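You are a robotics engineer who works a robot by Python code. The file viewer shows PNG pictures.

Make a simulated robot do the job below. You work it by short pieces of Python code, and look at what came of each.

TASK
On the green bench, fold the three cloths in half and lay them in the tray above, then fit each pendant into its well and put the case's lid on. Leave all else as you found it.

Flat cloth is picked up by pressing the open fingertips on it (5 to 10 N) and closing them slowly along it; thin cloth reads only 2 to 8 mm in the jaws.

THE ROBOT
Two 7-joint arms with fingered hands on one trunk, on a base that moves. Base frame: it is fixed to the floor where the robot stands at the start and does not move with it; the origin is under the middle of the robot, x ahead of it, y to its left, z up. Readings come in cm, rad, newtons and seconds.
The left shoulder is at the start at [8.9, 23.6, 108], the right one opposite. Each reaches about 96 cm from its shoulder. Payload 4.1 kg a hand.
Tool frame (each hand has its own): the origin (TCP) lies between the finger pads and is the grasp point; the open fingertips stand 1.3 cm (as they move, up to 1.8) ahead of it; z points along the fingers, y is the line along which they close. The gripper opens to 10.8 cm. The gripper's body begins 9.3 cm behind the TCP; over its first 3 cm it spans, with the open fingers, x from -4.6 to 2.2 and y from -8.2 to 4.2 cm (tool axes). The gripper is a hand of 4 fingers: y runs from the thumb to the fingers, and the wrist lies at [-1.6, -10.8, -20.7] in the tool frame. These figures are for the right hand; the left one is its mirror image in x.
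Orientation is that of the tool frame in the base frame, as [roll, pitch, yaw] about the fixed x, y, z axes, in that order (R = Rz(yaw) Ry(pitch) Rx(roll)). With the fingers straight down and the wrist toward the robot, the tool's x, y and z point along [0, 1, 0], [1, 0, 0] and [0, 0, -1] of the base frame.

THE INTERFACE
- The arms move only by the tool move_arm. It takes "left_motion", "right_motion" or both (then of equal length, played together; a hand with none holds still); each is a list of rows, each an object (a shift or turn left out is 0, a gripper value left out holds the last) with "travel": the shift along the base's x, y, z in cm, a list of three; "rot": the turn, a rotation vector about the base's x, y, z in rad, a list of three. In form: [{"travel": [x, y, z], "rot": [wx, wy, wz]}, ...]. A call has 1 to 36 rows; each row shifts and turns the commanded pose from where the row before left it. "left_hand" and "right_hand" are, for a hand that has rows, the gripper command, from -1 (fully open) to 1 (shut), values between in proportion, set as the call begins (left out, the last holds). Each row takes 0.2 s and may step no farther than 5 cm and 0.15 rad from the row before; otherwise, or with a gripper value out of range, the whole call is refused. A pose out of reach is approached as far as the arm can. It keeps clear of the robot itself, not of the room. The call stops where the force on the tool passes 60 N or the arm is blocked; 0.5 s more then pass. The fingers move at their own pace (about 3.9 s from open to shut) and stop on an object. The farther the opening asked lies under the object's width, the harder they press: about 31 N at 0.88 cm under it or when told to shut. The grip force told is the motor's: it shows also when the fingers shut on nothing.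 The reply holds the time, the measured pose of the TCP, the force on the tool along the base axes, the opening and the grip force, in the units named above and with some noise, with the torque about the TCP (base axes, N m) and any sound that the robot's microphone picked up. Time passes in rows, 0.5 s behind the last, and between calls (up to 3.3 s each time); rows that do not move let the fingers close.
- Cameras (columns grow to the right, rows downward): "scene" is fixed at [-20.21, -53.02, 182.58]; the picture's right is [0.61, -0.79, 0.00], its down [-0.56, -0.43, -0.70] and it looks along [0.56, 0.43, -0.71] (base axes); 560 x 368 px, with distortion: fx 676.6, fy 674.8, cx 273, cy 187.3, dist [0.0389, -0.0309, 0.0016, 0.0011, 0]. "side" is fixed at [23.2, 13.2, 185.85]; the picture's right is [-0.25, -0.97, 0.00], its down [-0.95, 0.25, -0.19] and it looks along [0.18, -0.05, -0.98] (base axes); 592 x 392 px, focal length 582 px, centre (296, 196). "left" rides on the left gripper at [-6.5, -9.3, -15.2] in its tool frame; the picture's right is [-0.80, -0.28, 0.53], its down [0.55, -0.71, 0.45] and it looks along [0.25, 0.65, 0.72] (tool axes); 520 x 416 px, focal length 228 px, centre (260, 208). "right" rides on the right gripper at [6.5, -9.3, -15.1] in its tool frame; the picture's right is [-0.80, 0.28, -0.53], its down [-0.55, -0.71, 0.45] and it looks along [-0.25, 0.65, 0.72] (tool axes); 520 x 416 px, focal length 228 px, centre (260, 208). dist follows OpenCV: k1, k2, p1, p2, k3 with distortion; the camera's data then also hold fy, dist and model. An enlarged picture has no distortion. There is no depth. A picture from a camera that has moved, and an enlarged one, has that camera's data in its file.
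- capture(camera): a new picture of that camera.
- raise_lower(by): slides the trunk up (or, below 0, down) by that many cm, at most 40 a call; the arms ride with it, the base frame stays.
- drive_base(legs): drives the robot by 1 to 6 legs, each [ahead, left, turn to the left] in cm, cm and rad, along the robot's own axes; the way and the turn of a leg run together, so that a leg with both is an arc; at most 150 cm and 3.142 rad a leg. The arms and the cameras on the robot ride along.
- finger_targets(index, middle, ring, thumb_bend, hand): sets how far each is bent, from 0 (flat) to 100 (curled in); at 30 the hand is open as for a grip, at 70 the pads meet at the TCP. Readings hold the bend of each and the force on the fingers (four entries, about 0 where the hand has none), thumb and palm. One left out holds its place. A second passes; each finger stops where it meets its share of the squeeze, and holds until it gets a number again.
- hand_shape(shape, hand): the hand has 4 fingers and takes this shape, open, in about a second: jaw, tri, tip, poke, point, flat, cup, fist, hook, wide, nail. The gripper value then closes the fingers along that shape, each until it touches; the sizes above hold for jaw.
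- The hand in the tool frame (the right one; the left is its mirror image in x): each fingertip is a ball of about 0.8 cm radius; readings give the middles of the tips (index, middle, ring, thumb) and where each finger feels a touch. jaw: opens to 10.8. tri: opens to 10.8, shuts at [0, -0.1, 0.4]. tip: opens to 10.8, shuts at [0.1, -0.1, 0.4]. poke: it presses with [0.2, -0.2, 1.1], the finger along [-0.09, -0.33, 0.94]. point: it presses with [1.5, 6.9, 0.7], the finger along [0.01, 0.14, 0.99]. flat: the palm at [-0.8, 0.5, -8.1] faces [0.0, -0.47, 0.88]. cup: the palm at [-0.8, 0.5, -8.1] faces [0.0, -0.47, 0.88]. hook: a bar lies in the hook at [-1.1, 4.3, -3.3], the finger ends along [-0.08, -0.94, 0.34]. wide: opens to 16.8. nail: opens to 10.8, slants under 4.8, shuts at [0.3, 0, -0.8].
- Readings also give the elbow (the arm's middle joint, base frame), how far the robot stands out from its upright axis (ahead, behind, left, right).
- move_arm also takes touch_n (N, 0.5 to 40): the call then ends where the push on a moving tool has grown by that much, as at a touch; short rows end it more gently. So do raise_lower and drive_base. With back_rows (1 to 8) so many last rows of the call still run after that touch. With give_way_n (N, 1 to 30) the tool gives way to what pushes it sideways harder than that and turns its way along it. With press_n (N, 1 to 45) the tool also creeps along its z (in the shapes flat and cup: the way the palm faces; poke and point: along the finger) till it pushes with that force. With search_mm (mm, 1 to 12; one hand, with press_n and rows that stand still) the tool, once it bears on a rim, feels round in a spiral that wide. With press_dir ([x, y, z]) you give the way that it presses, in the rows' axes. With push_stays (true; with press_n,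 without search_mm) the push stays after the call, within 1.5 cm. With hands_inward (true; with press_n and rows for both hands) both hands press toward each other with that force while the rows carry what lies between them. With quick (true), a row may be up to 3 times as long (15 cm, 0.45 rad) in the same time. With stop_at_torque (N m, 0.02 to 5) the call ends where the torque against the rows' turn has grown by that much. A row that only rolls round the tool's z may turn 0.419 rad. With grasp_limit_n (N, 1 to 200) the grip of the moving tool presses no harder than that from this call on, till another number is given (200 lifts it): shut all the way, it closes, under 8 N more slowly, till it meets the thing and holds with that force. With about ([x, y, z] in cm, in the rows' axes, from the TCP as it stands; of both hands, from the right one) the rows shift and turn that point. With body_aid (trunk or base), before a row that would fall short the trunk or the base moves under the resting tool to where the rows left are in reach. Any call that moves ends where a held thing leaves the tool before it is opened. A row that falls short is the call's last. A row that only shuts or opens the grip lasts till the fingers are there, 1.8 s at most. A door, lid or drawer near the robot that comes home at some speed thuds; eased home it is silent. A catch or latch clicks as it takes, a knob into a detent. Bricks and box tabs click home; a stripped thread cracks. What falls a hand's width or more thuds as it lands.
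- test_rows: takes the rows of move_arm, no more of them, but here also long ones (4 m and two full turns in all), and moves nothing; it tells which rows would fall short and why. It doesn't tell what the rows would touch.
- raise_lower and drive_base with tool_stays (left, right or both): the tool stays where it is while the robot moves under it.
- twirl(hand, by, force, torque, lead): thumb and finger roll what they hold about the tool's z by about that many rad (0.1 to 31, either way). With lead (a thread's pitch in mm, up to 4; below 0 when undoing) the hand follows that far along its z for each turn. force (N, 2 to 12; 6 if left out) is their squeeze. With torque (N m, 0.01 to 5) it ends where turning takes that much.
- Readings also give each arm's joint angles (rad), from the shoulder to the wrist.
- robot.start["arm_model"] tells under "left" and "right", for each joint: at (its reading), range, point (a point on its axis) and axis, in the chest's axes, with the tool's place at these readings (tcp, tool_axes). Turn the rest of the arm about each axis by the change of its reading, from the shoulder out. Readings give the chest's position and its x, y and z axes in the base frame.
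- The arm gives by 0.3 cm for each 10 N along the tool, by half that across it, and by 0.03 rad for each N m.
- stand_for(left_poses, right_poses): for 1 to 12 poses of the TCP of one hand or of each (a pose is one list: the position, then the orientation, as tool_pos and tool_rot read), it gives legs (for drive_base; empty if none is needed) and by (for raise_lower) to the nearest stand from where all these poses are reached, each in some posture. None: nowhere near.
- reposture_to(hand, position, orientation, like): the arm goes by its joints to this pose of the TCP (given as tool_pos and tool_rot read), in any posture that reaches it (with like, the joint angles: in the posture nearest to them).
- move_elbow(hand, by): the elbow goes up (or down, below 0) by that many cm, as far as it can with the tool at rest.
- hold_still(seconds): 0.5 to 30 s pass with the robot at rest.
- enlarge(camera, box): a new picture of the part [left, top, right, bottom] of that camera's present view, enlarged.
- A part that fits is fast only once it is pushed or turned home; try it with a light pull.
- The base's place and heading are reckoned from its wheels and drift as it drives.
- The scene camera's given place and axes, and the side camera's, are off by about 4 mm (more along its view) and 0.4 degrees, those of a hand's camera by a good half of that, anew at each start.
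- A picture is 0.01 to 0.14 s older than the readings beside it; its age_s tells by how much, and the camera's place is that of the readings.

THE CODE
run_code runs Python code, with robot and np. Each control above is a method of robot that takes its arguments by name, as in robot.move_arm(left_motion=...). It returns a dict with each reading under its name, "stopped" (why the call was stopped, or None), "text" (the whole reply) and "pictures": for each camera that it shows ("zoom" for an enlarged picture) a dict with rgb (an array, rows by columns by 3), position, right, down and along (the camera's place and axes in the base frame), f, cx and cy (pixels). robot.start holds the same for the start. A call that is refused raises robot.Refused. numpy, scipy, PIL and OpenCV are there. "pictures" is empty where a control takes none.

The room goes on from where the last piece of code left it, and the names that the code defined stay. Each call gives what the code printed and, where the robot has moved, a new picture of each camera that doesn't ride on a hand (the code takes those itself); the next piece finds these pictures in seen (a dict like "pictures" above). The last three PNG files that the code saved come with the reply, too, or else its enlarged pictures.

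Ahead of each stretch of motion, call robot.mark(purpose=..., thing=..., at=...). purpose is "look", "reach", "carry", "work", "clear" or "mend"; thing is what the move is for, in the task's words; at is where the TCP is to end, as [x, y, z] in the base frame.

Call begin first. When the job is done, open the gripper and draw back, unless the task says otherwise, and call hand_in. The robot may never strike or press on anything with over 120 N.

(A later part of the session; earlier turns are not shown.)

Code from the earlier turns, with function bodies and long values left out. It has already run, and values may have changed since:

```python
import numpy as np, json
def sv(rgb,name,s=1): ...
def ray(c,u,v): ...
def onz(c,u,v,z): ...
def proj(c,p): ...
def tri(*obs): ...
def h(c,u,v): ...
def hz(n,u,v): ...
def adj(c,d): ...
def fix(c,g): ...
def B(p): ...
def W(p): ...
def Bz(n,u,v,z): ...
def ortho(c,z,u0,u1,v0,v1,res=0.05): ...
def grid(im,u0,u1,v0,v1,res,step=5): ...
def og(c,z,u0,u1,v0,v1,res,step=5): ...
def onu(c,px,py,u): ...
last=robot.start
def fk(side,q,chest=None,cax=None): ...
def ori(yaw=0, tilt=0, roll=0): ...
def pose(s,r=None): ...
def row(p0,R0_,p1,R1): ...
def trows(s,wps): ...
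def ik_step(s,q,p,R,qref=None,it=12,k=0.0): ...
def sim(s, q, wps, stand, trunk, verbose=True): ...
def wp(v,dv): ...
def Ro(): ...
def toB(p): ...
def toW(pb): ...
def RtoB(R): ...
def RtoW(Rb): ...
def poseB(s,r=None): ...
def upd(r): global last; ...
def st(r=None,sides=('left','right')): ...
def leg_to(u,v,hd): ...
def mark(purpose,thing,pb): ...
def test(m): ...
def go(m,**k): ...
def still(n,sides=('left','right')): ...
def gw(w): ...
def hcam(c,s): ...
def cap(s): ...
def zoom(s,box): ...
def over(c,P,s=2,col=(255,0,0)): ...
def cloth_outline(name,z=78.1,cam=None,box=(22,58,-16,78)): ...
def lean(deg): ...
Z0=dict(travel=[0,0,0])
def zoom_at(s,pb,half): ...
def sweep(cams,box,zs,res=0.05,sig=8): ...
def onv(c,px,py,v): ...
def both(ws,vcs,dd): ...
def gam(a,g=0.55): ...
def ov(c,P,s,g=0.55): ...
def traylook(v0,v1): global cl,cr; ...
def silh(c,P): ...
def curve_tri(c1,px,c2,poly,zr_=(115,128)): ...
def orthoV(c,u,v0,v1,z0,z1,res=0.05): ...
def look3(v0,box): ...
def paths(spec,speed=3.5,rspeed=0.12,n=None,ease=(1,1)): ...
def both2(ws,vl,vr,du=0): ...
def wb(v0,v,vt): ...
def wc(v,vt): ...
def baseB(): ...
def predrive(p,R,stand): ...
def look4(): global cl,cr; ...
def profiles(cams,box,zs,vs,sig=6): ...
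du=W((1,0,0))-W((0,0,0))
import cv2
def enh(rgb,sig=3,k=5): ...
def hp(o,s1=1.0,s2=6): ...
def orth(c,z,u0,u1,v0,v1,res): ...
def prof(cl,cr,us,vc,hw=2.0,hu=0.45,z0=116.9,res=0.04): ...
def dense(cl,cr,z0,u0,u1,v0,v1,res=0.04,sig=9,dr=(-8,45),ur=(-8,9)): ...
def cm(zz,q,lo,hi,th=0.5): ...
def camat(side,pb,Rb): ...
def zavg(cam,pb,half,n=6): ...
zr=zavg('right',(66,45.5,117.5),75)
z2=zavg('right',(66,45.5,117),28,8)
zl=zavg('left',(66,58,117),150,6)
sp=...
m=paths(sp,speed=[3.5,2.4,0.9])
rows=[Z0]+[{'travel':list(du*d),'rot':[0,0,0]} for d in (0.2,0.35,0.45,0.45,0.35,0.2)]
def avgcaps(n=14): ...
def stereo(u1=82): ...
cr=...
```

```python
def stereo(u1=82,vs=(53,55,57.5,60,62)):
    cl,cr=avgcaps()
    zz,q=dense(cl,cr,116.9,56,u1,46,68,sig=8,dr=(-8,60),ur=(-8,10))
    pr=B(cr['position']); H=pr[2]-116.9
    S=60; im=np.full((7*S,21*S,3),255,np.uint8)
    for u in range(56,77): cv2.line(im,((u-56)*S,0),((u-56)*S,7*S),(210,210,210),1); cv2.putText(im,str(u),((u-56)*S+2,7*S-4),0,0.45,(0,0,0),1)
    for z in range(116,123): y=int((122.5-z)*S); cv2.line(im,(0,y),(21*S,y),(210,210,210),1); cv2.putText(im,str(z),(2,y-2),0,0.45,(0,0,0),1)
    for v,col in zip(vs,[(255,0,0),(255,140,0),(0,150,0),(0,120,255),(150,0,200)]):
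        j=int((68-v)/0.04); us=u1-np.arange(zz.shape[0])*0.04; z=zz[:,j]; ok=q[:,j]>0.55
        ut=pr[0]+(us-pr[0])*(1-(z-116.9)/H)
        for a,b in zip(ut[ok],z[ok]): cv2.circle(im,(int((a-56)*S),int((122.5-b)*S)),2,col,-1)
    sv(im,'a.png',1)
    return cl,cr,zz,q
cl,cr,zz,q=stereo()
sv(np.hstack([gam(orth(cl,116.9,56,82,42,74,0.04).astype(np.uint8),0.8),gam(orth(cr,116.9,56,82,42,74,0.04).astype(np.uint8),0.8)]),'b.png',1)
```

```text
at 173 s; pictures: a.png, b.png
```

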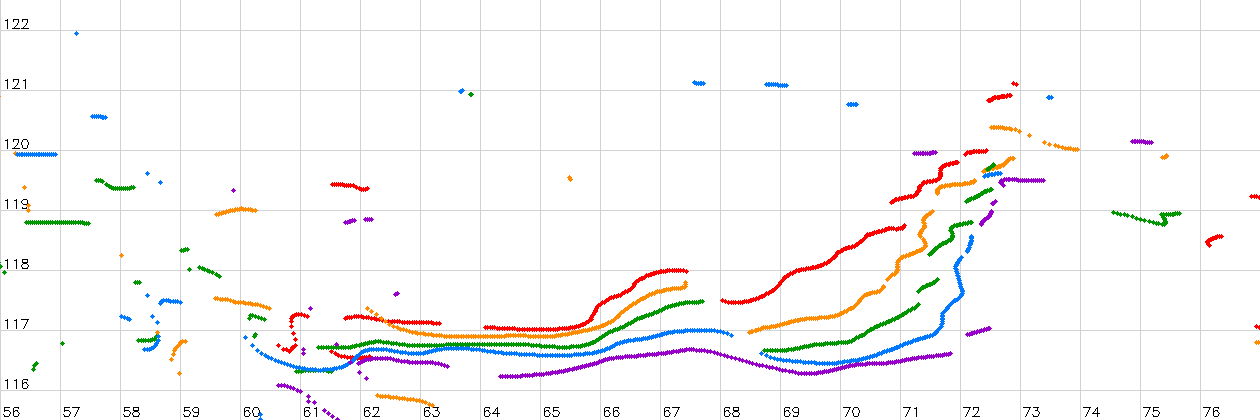

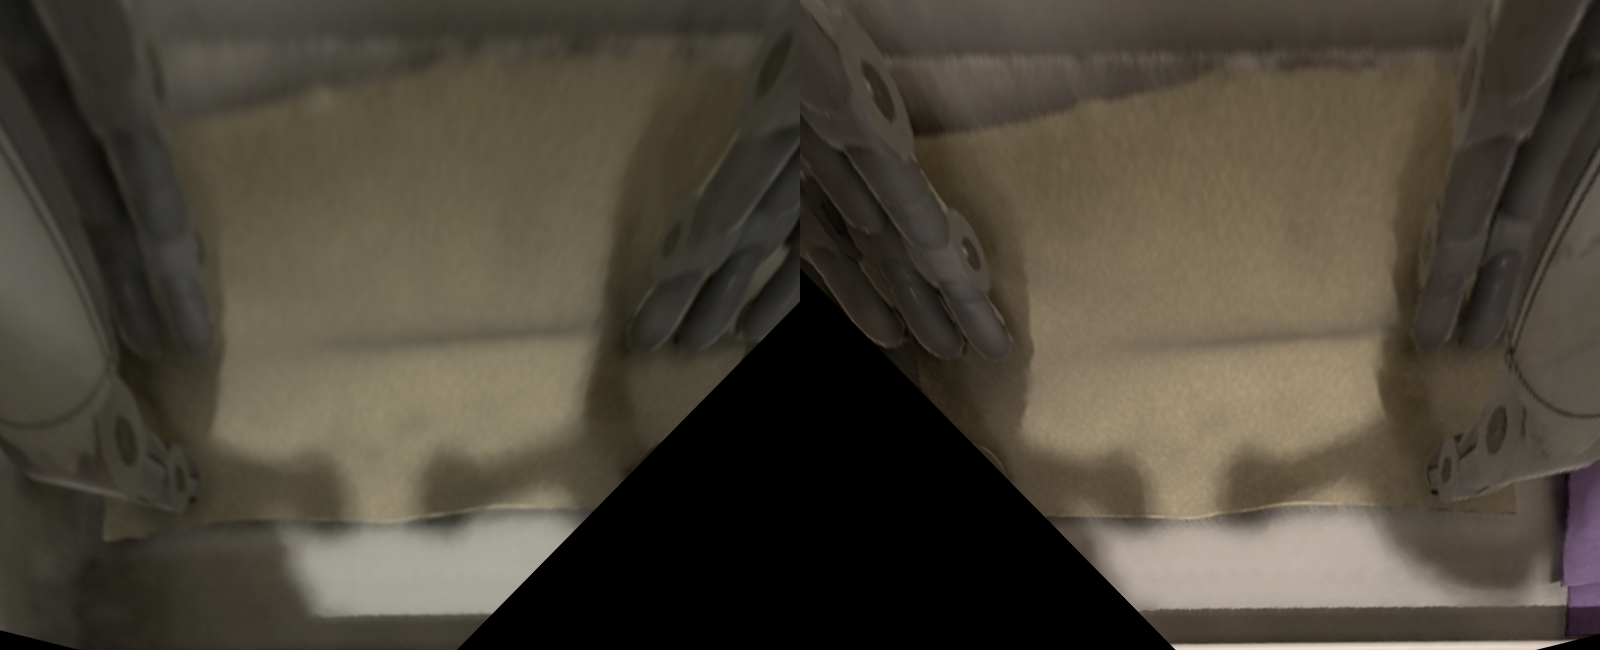

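```python
sp={'left':[((65.1,66.5,118.6),ori(0,6)),((65.5,66.5,118.3),ori(0,-2))],'right':[((65.2,48.4,118.6),ori(0,6)),((65.6,48.4,118.3),ori(0,-2))]}
m=paths(sp,n=4); go(m,left_hand=gw(4),right_hand=gw(4))
rows=[Z0]+[{'travel':list(-du*d),'rot':[0,0,0]} for d in (0.25,0.45,0.6,0.55,0.35,0.15)]
go({'left_motion':rows,'right_motion':rows},press_n=6,press_dir=[0,0,-1]); st()
cl,cr,zz,q=stereo()
sv(np.hstack([gam(orth(cl,116.9,56,82,42,74,0.04).astype(np.uint8),0.8),gam(orth(cr,116.9,56,82,42,74,0.04).astype(np.uint8),0.8)]),'b.png',1)
```

```text
t 176.0 stopped: None base [-0.91, 32.72, -0.038] chest z 107.02
left [ 63.24  66.51 117.89] rot [0.23 1.52 0.09] F [2.4, -1.6, 6.7] w 3.94 g 0.1 ff [0.0, 0.1, 0.0, 0.0, 0.0, 0.0] 
    q [1.737, 0.855, -0.988, 1.265, 1.384, -1.524, 0.579] elbow [ 25.  78. 122.] tips [[-0.87, 2.75, 0.44], [0.96, 2.69, 0.42], [2.68, 2.91, -0.05], [0.19, -2.82, 0.31]]
right [ 63.39  48.35 117.87] rot [-0.28  1.18 -0.15] F [2.9, -1.0, 5.3] w 4.1 g 0.0 ff [0.1, 0.0, 0.1, 0.0, 0.0, 0.0] 
    q [2.04, 0.496, -1.288, 0.756, -1.752, 1.576, -2.265] elbow [ 37.  19. 129.] tips [[0.95, 2.66, 0.38], [-0.92, 2.67, 0.36], [-2.69, 2.82, -0.01], [-0.23, -2.9, 0.31]]
at 176 s; pictures: scene, side, a.png, b.png
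```

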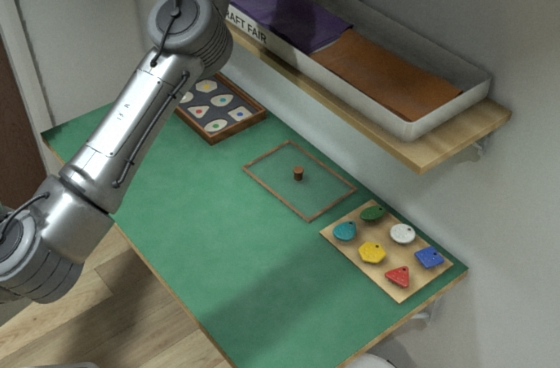

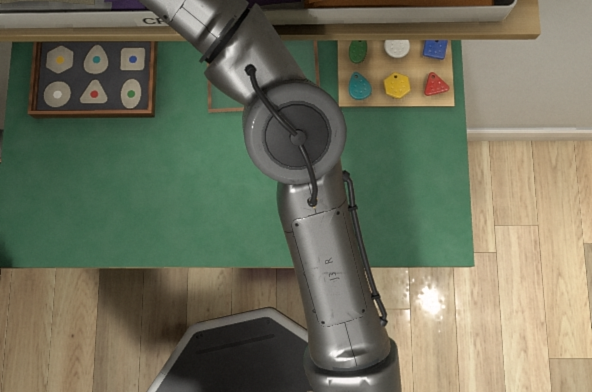

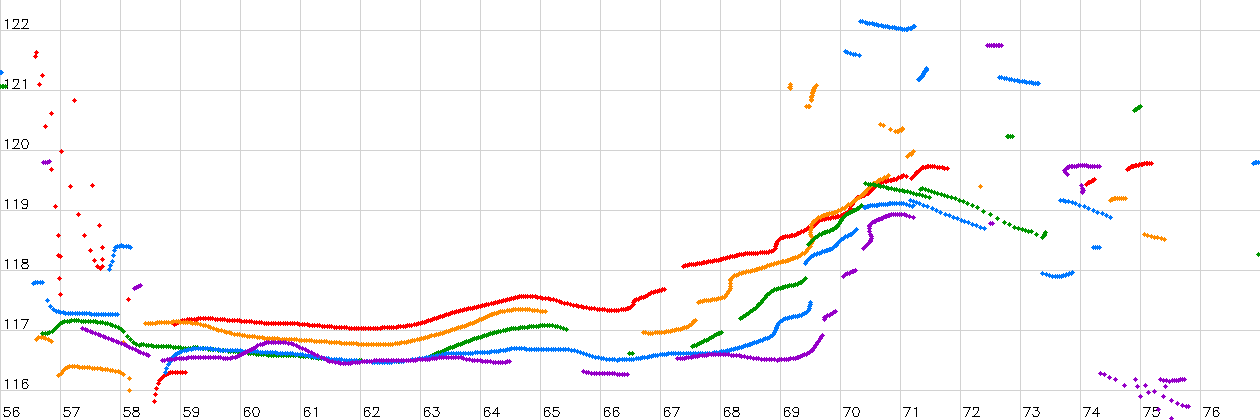

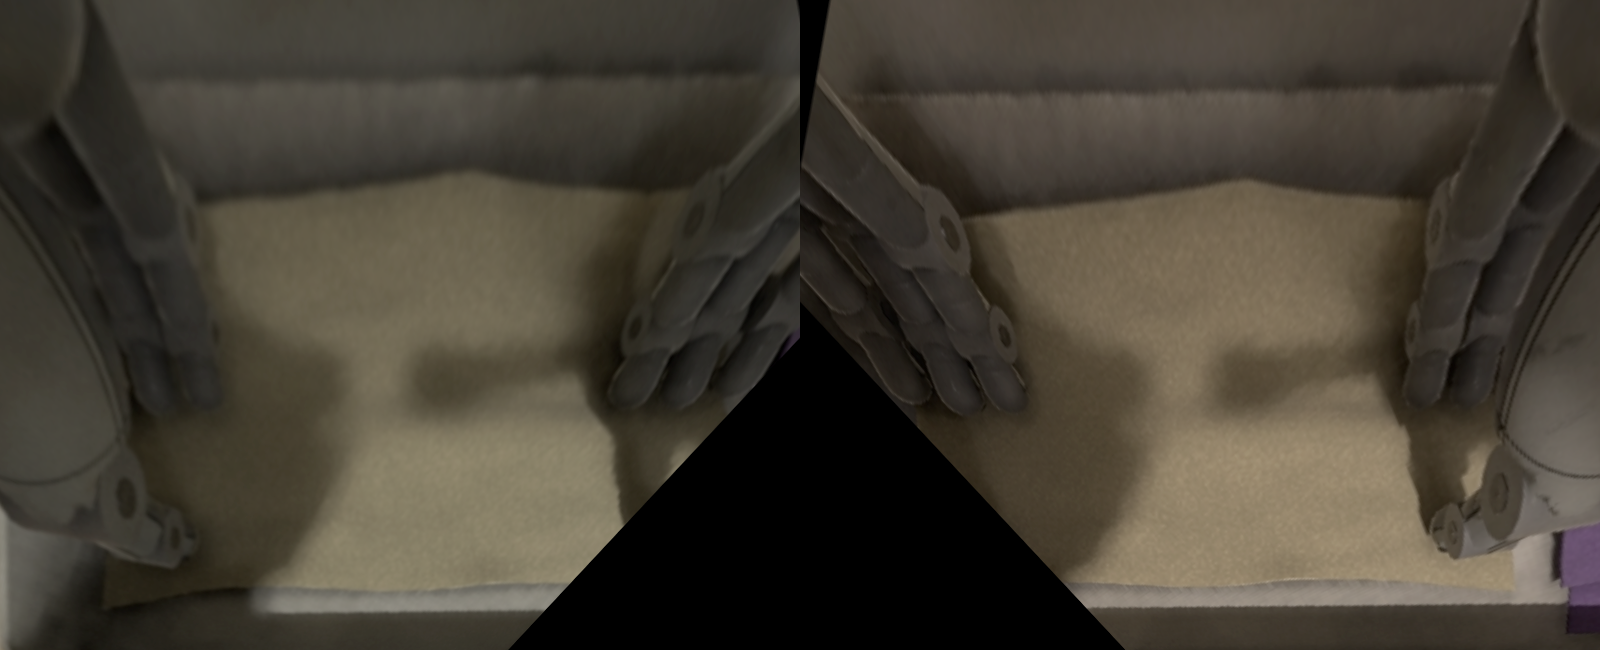

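```python
sp={'left':[((62.9,66.5,118.7),ori(0,3)),((62.25,66.5,118.55),ori(0,9))],'right':[((63.0,48.4,118.7),ori(0,3)),((62.45,48.4,118.55),ori(0,9))]}
m=paths(sp,n=4); go(m,left_hand=gw(4.5),right_hand=gw(4.5)); st()
rows=[Z0]+[{'travel':list(du*d),'rot':[0,0,0]} for d in (0.2,0.35,0.5,0.55,0.55,0.55,0.5,0.35,0.2)]
go({'left_motion':rows,'right_motion':rows},press_n=6,press_dir=[0,0,-1]); st()
cl,cr,zz,q=stereo()
sv(np.hstack([gam(orth(cl,116.9,56,82,42,74,0.04).astype(np.uint8),0.8),gam(orth(cr,116.9,56,82,42,74,0.04).astype(np.uint8),0.8)]),'b.png',1)
print(B(cl['position']),B(cr['position']))
```

```text
t 177.3 stopped: None base [-0.91, 32.72, -0.038] chest z 107.02
left [ 62.22  66.49 118.27] rot [ 0.09 -8.8  -0.32] F [1.7, 1.1, 2.6] w 4.49 g 0.0 ff [0.1, 0.0, 0.0, 0.0, 0.0, 0.0] 
    q [1.649, 0.969, -0.944, 1.527, 1.272, -1.401, 0.712] elbow [ 22.  82. 120.] tips [[-0.89, 2.98, 0.44], [1.01, 3.05, 0.37], [2.74, 3.05, -0.02], [0.27, -3.09, 0.19]]
right [ 62.43  48.48 118.18] rot [-0.01 -8.4  -0.14] F [1.2, -1.6, 0.4] w 4.57 g 0.1 ff [0.0, 0.0, 0.0, 0.0, 0.1, 0.1] 
    q [2.058, 0.576, -1.323, 1.011, -1.843, 1.517, -2.082] elbow [ 37.  16. 130.] tips [[0.97, 3.01, 0.41], [-0.97, 3.0, 0.41], [-2.73, 3.11, 0.04], [-0.36, -3.16, 0.25]]
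t 179.8 stopped: None base [-0.91, 32.72, -0.038] chest z 107.02
left [ 65.84  66.48 118.19] rot [-0.18 -8.69 -0.13] F [-0.5, 0.7, 3.9] w 4.56 g 0.0 ff [0.0, 0.0, 0.0, 0.1, 0.1, 0.2] 
    q [1.674, 0.878, -0.962, 1.351, 1.258, -1.367, 0.63] elbow [ 24.  79. 120.] tips [[-0.89, 2.98, 0.44], [1.01, 3.05, 0.37], [2.74, 3.05, -0.02], [0.27, -3.09, 0.19]]
right [ 65.93  48.48 118.13] rot [ 0.1  -8.11 -0.15] F [-2.2, 0.8, 5.2] w 4.45 g 0.1 ff [0.0, 0.0, 0.1, 0.0, 0.0, 0.0] 
    q [2.04, 0.525, -1.325, 0.845, -1.85, 1.466, -2.192] elbow [ 37.  18. 129.] tips [[0.97, 3.01, 0.41], [-0.97, 3.0, 0.41], [-2.73, 3.11, 0.04], [-0.2, -2.96, 0.27]]
[ 54.35  60.02 131.58] [ 54.6   54.97 131.68]
at 180 s; pictures: scene, side, a.png, b.png
```

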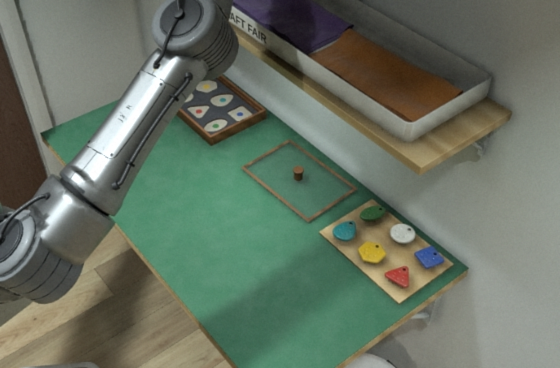

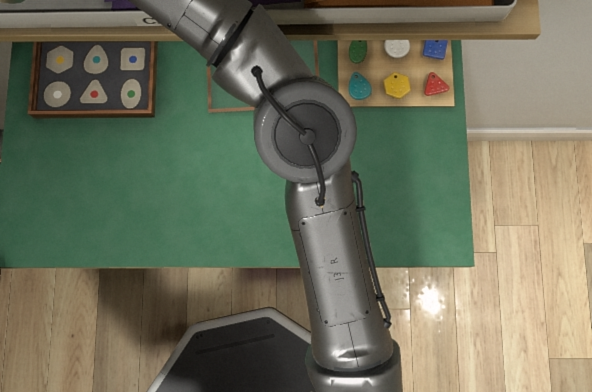

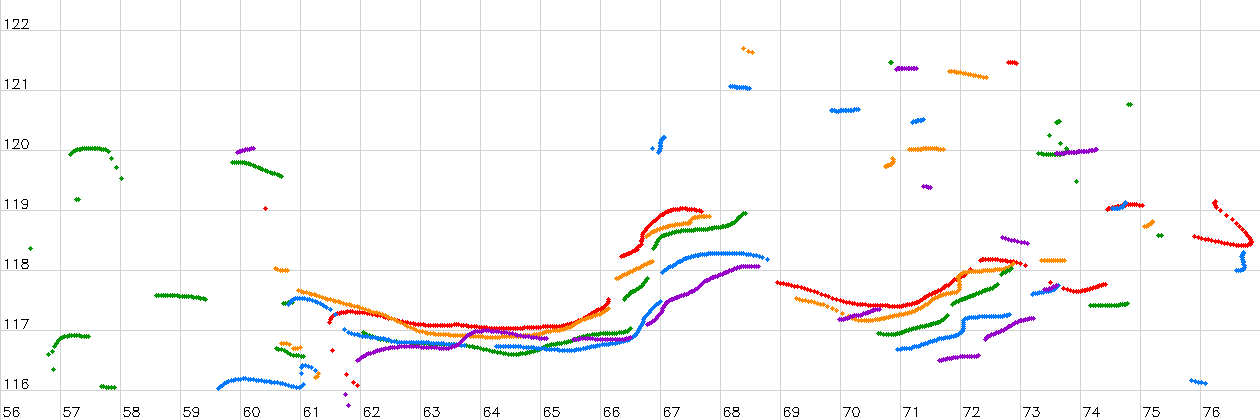

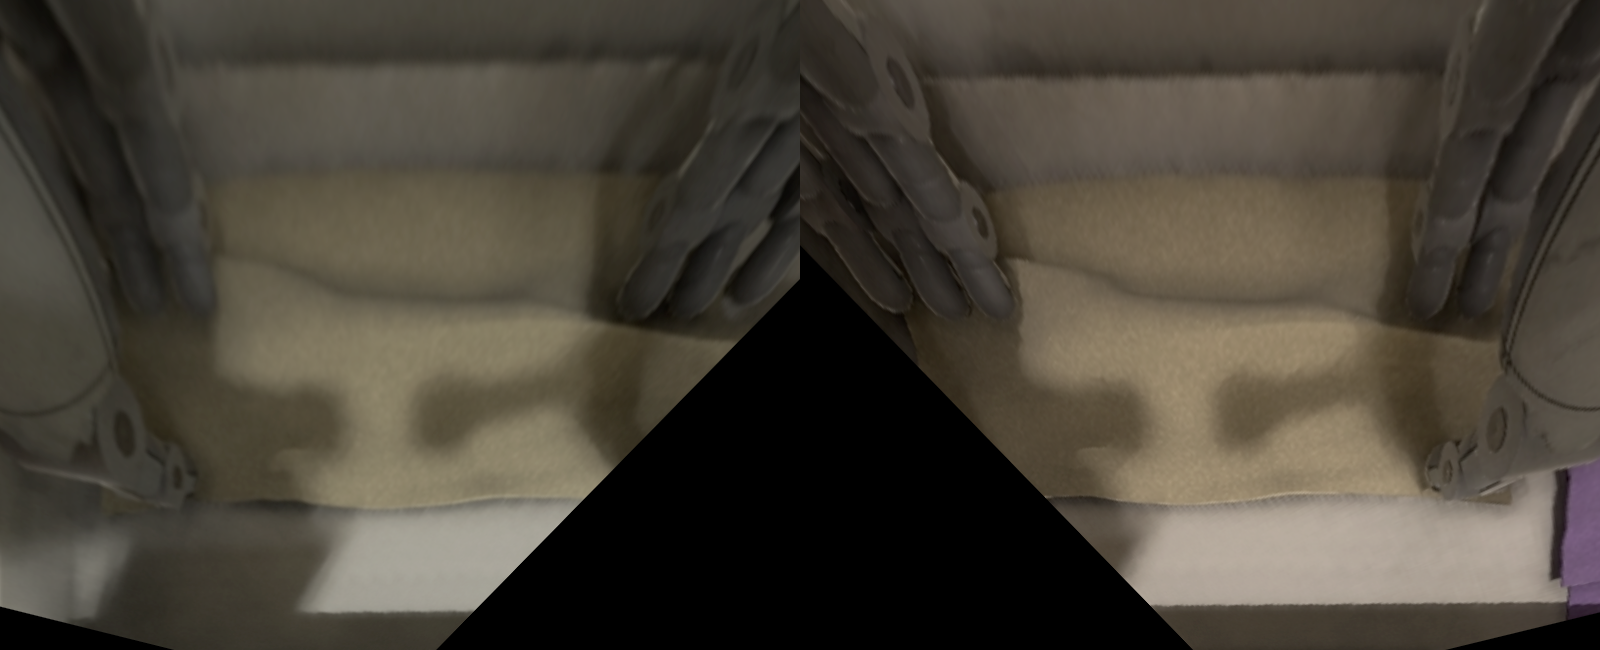

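```python
rows=[{'travel':list(du*d),'rot':[0,0,0]} for d in (0.2,0.4,0.5,0.4,0.2)]
go({'left_motion':rows,'right_motion':rows},press_n=6,press_dir=[0,0,-1]); st()
cl,cr,zz,q=stereo()
sv(np.hstack([gam(orth(cl,116.6,56,82,42,74,0.04).astype(np.uint8),0.7),gam(orth(cr,116.6,56,82,42,74,0.04).astype(np.uint8),0.7)]),'b.png',1)
print(B(cl['position']),B(cr['position']))
```

```text
t 181.5 stopped: None base [-0.91, 32.72, -0.038] chest z 107.02
left [ 67.47  66.42 118.16] rot [-0.3  -8.51 -0.18] F [-1.9, 0.9, 5.0] w 4.54 g 0.0 ff [0.1, 0.0, 0.1, 0.0, 0.4, 0.0] 
    q [1.691, 0.833, -0.969, 1.26, 1.255, -1.353, 0.586] elbow [ 25.  78. 120.] tips [[-0.89, 2.98, 0.44], [1.01, 3.05, 0.37], [2.74, 3.05, -0.02], [0.27, -3.09, 0.19]]
right [ 67.6   48.42 118.13] rot [ 0.1  -8.11 -0.15] F [-2.9, 0.8, 5.7] w 4.52 g 0.2 ff [0.0, 0.0, 0.0, 0.0, 0.0, 0.1] 
    q [2.033, 0.497, -1.323, 0.757, -1.852, 1.44, -2.248] elbow [ 37.  19. 128.] tips [[0.97, 3.01, 0.41], [-0.97, 3.0, 0.41], [-2.73, 3.11, 0.04], [-0.35, -3.13, 0.28]]
[ 55.97  59.95 131.64] [ 56.25  54.91 131.76]
at 182 s; pictures: scene, side, a.png, b.png
```

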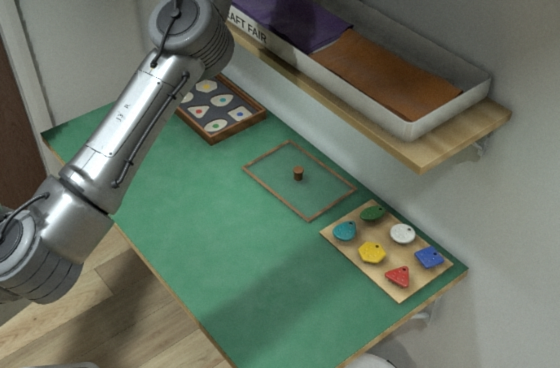

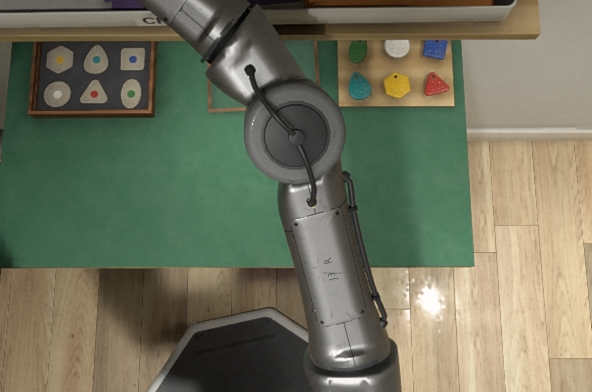

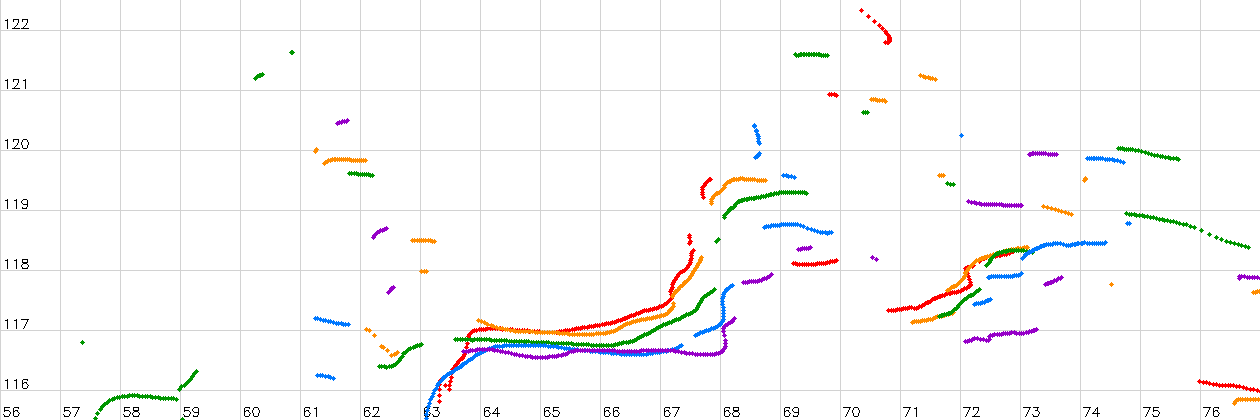

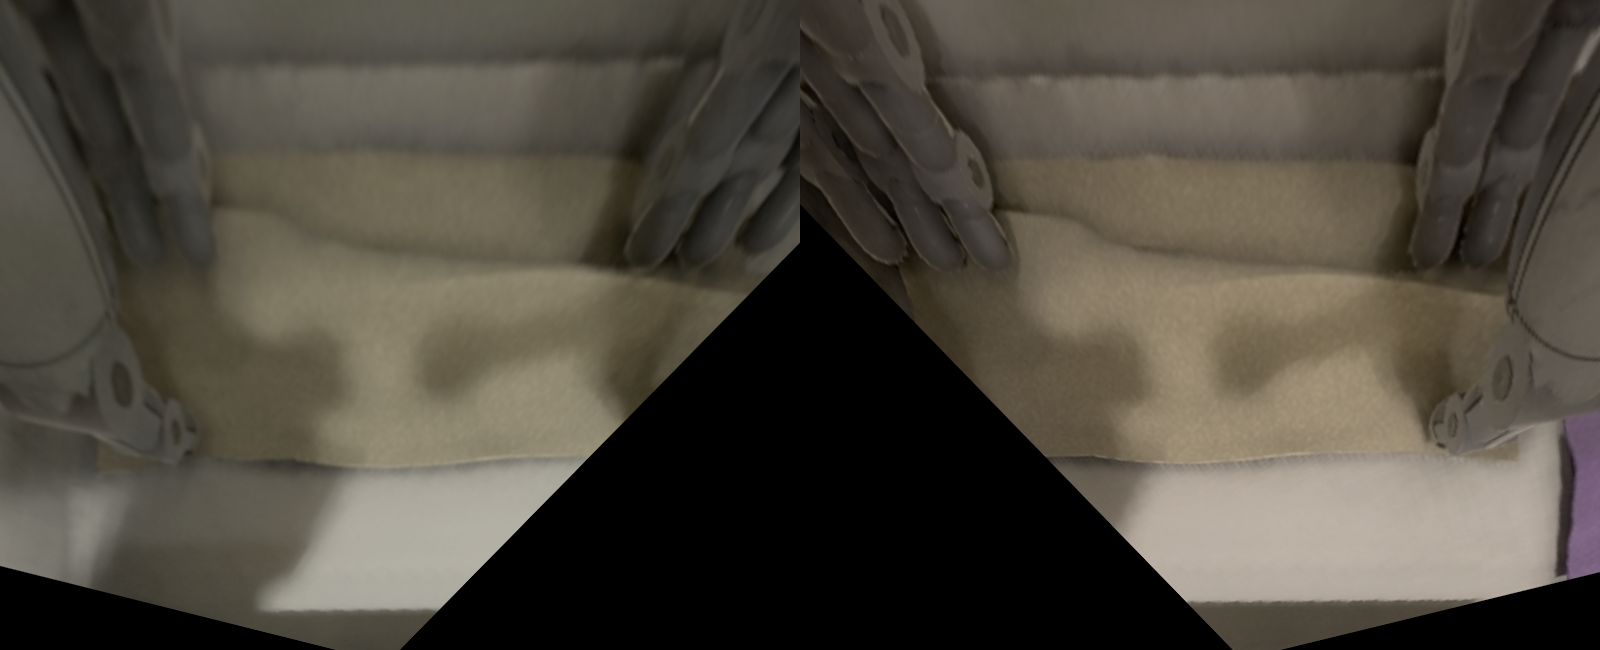

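```python
def rot_rows(n,deg,dist):
    ev=W((0,1,0))-W((0,0,0))
    return [{'travel':list(du*dist/n),'rot':list(ev*np.radians(deg)/n)} for i in range(n)]
rows=rot_rows(5,6.5,0.65)
go({'left_motion':rows,'right_motion':rows},left_hand=gw(3.7),right_hand=gw(3.7),press_n=7,press_dir=[0,0,-1]); st()
cl,cr,zz,q=stereo()
sv(np.hstack([gam(orth(cl,116.6,56,82,42,74,0.04).astype(np.uint8),0.7),gam(orth(cr,116.6,56,82,42,74,0.04).astype(np.uint8),0.7)]),'b.png',1)
print(B(cl['position']),B(cr['position']), last['left_wrist_torque'],last['right_wrist_torque'])
```

```text
t 183.2 stopped: None base [-0.92, 32.72, -0.038] chest z 107.03
left [ 68.24  66.45 117.73] rot [-0.18 -2.38 -0.31] F [0.1, 2.0, 6.5] w 3.09 g 1.9 ff [0.1, 0.1, 0.0, 0.0, 0.0, 0.0] 
    q [1.751, 0.747, -0.99, 1.059, 1.319, -1.422, 0.475] elbow [ 27.  74. 121.] tips [[-0.9, 2.19, 0.41], [1.0, 2.28, 0.42], [2.69, 1.86, 0.04], [0.08, -1.97, 0.2]]
right [ 68.38  48.52 117.73] rot [ 0.17 -2.1  -0.03] F [-4.2, 1.0, 4.2] w 2.98 g 0.9 ff [0.0, 3.4, 0.0, 0.1, 0.1, 0.0] 
    q [2.03, 0.419, -1.293, 0.541, -1.798, 1.473, -2.395] elbow [ 37.  22. 128.] tips [[0.81, 2.2, 0.38], [-1.09, 2.16, 0.42], [-2.73, 1.76, 0.04], [-0.05, -2.02, 0.15]]
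[ 58.27  59.97 132.34] [ 58.51  54.98 132.45] [-0.54, 0.1, -0.4] [-0.15, -0.1, -0.15]
at 183 s; pictures: scene, side, a.png, b.png
```

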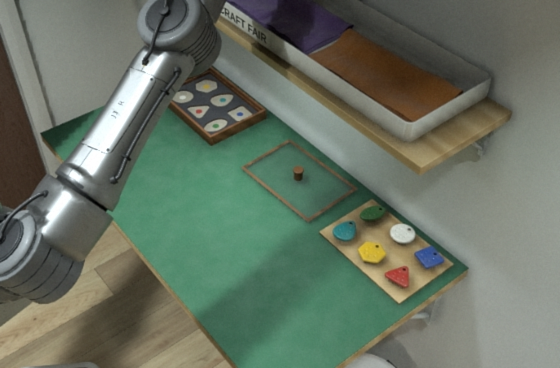

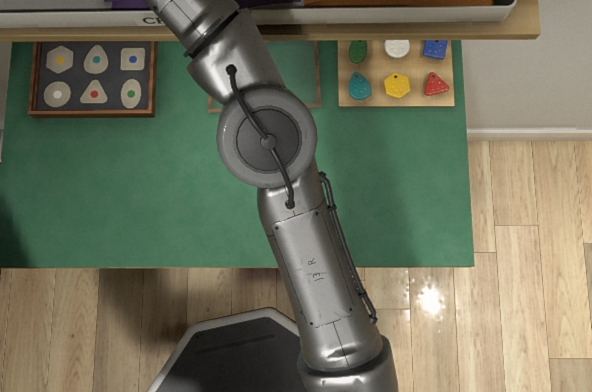

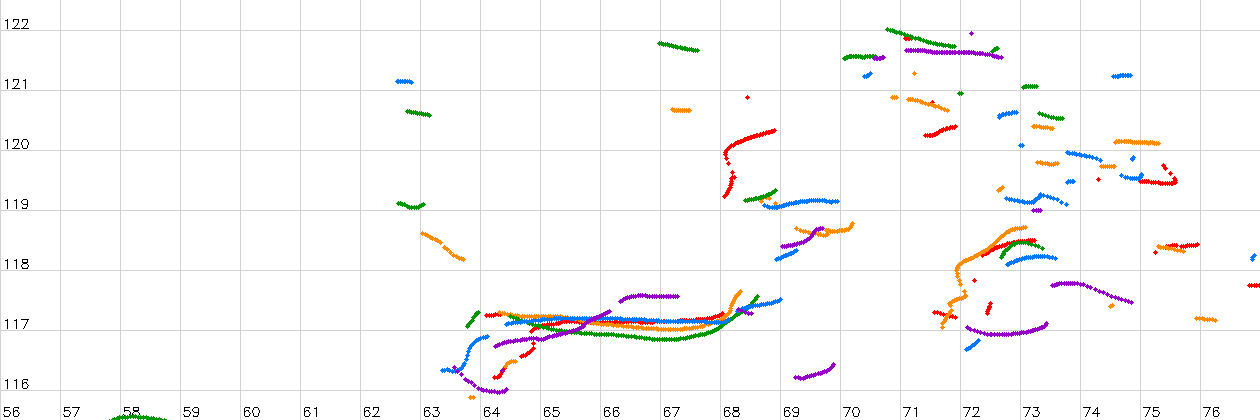

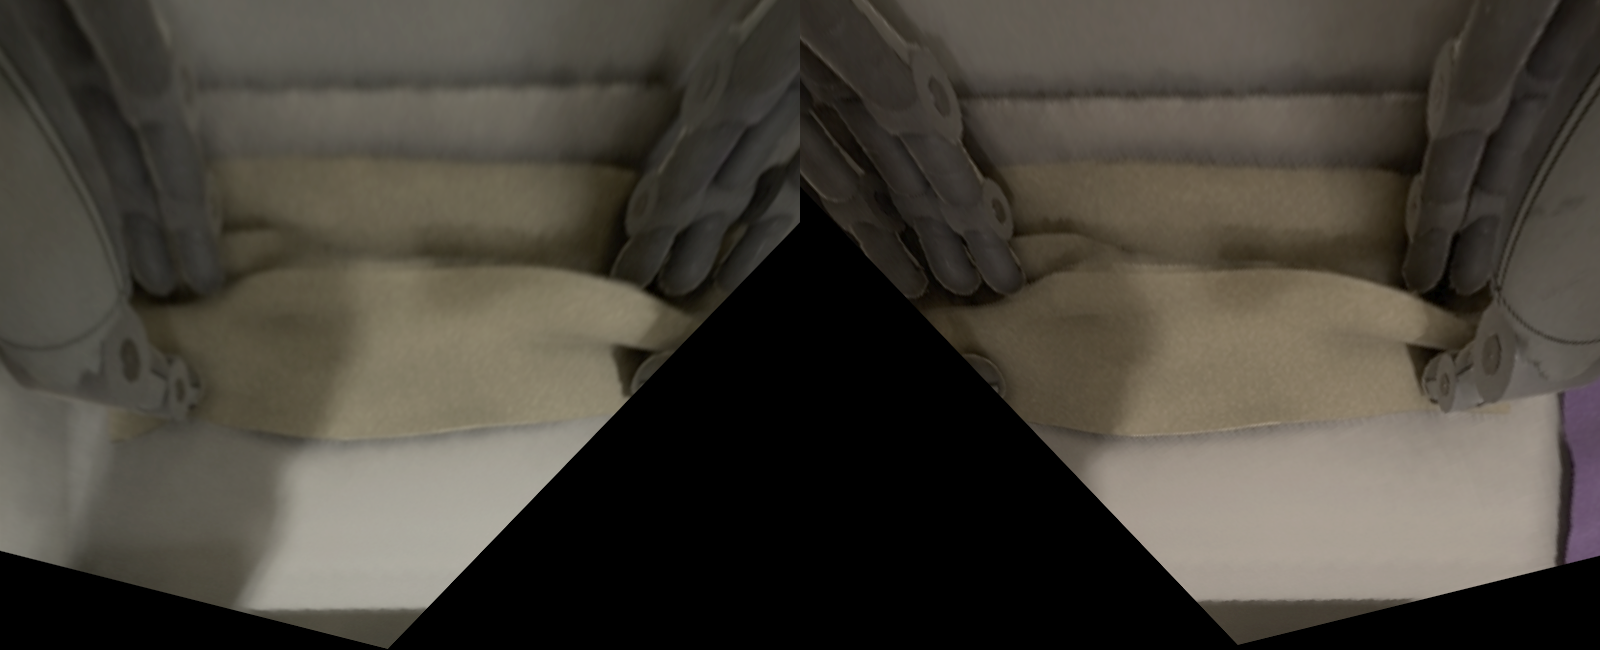

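```python
rows=[{'travel':list(-du*d),'rot':[0,0,0]} for d in (0.3,0.55,0.7,0.75,0.75,0.75,0.7,0.6,0.4,0.2)]
go({'left_motion':rows,'right_motion':rows},press_n=7,press_dir=[0,0,-1]); st()
cl,cr,zz,q=stereo()
sv(np.hstack([gam(orth(cl,116.6,56,82,42,74,0.04).astype(np.uint8),0.7),gam(orth(cr,116.6,56,82,42,74,0.04).astype(np.uint8),0.7)]),'b.png',1)
sv(np.hstack([gam(cl['rgb'][100:,200:].astype(np.uint8),0.7),gam(cr['rgb'][100:,:320].astype(np.uint8),0.7)]),'c.png',2.5)
print(B(cl['position']),B(cr['position']), last['left_wrist_torque'],last['right_wrist_torque'])
```

```text
t 185.8 stopped: None base [-0.91, 32.72, -0.038] chest z 107.02
left [ 62.55  66.37 117.74] rot [-0.12 -2.38 -0.25] F [3.5, 0.1, 7.4] w 2.92 g 0.2 ff [0.0, 0.0, 0.0, 0.0, 0.0, 0.0] 
    q [1.679, 0.899, -0.935, 1.391, 1.33, -1.494, 0.635] elbow [ 24.  80. 120.] tips [[-0.9, 2.19, 0.41], [0.96, 2.21, 0.4], [2.67, 1.72, 0.07], [0.07, -1.89, 0.24]]
right [ 62.77  48.42 117.72] rot [ 0.17 -1.92 -0.03] F [1.7, -0.7, 6.5] w 2.64 g 0.5 ff [0.0, 0.1, 0.0, 0.1, 0.0, 0.0] 
    q [2.039, 0.536, -1.297, 0.871, -1.778, 1.552, -2.185] elbow [ 37.  18. 129.] tips [[0.8, 2.15, 0.38], [-0.99, 2.05, 0.45], [-2.73, 1.46, -0.01], [-0.11, -1.99, 0.28]]
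[ 52.59  59.88 132.37] [ 52.95  54.86 132.51] [-0.09, 0.42, -0.27] [0.08, 0.44, -0.17]
at 186 s; pictures: scene, side, a.png, b.png, c.png
```

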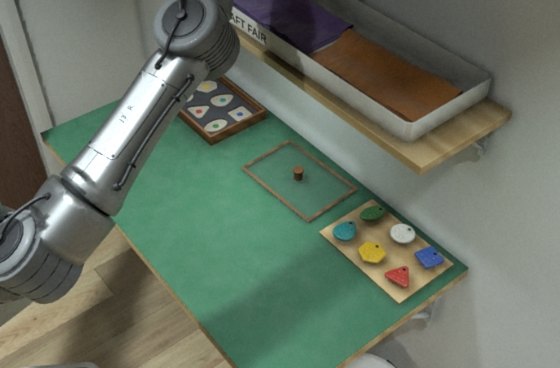

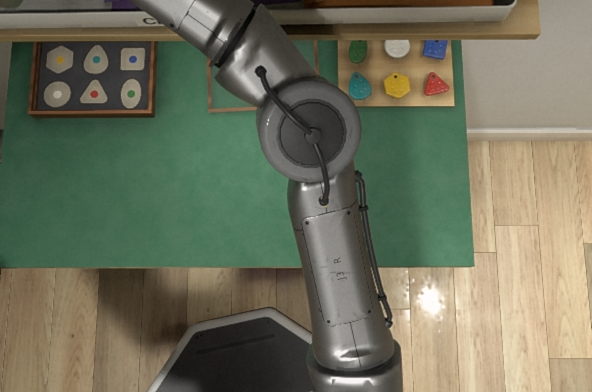

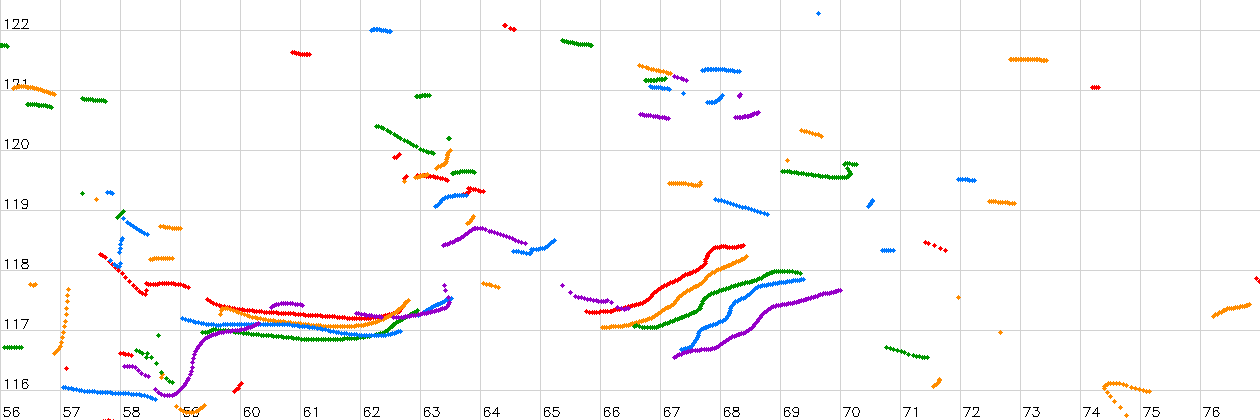

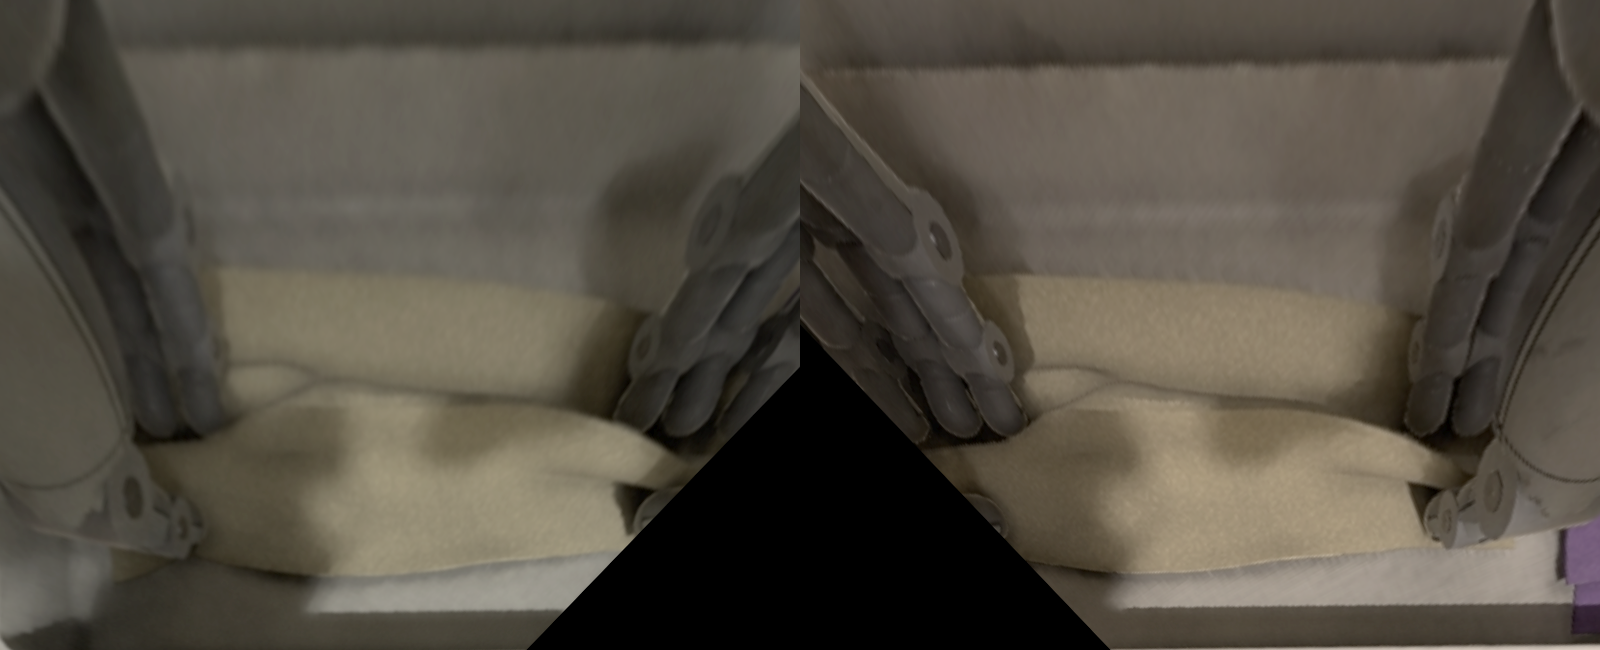

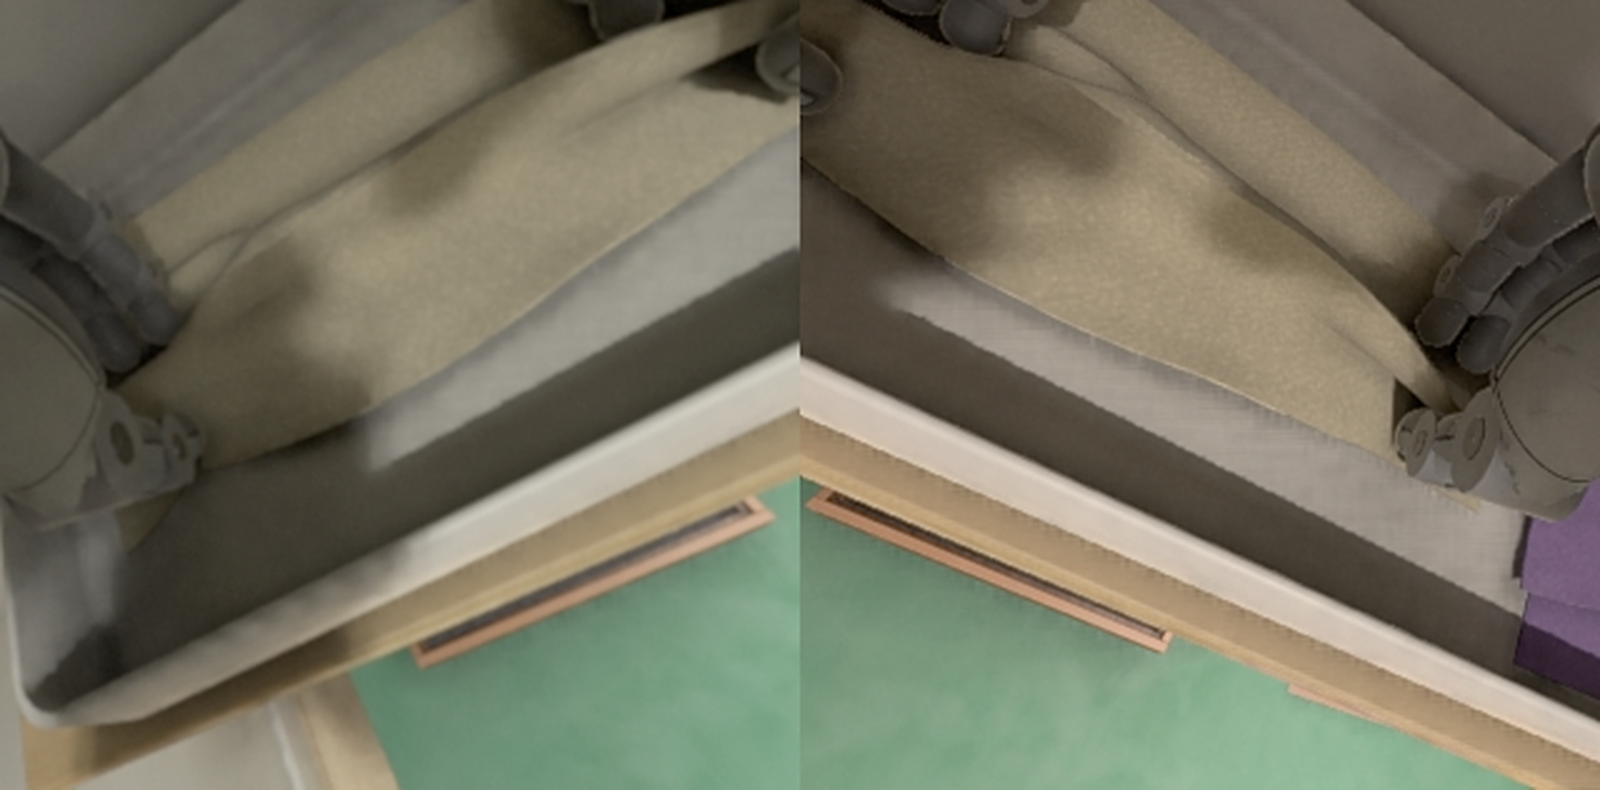

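```python
rows=[{'travel':list(du*0.275),'rot':[0,0,0]} for i in range(10)]+[Z0]
go({'left_motion':rows,'right_motion':rows},left_hand=gw(8.3),right_hand=gw(8.2),press_n=7,press_dir=[0,0,-1]); st()
cl,cr,zz,q=stereo()
sv(np.hstack([gam(orth(cl,116.6,56,82,42,74,0.04).astype(np.uint8),0.7),gam(orth(cr,116.6,56,82,42,74,0.04).astype(np.uint8),0.7)]),'b.png',1)
sv(np.hstack([gam(cl['rgb'][60:,200:].astype(np.uint8),0.7),gam(cr['rgb'][60:,:320].astype(np.uint8),0.7)]),'c.png',2.5)
print(B(cl['position']),B(cr['position']), last['left_wrist_torque'],last['right_wrist_torque'])
```

```text
t 188.4 stopped: None base [-0.91, 32.72, -0.038] chest z 107.02
left [ 65.27  66.44 117.77] rot [-0.12 -1.92 -0.26] F [-2.2, 1.0, 5.5] w 7.04 g 0.7 ff [0.0, 0.0, 0.0, 0.0, 0.0, 0.0] 
    q [1.71, 0.822, -0.953, 1.232, 1.318, -1.475, 0.557] elbow [ 25.  77. 121.] tips [[-0.88, 4.07, 0.38], [0.98, 4.4, 0.4], [2.67, 3.79, 0.03], [0.57, -4.39, 0.35]]
right [ 65.33  48.43 117.71] rot [ 0.23 -1.29 -0.03] F [-1.3, 1.8, 7.3] w 7.06 g 0.5 ff [0.1, 0.0, 0.0, 0.0, 0.0, 0.0] 
    q [2.032, 0.485, -1.297, 0.719, -1.78, 1.522, -2.285] elbow [ 37.  19. 128.] tips [[0.88, 4.13, 0.44], [-1.06, 4.31, 0.4], [-2.69, 3.79, 0.03], [-0.46, -4.38, 0.28]]
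[ 55.41  59.95 132.46] [ 55.65  54.89 132.57] [-0.37, 0.17, -0.19] [-0.29, 0.34, -0.08]
at 188 s; pictures: scene, side, a.png, b.png, c.png
```

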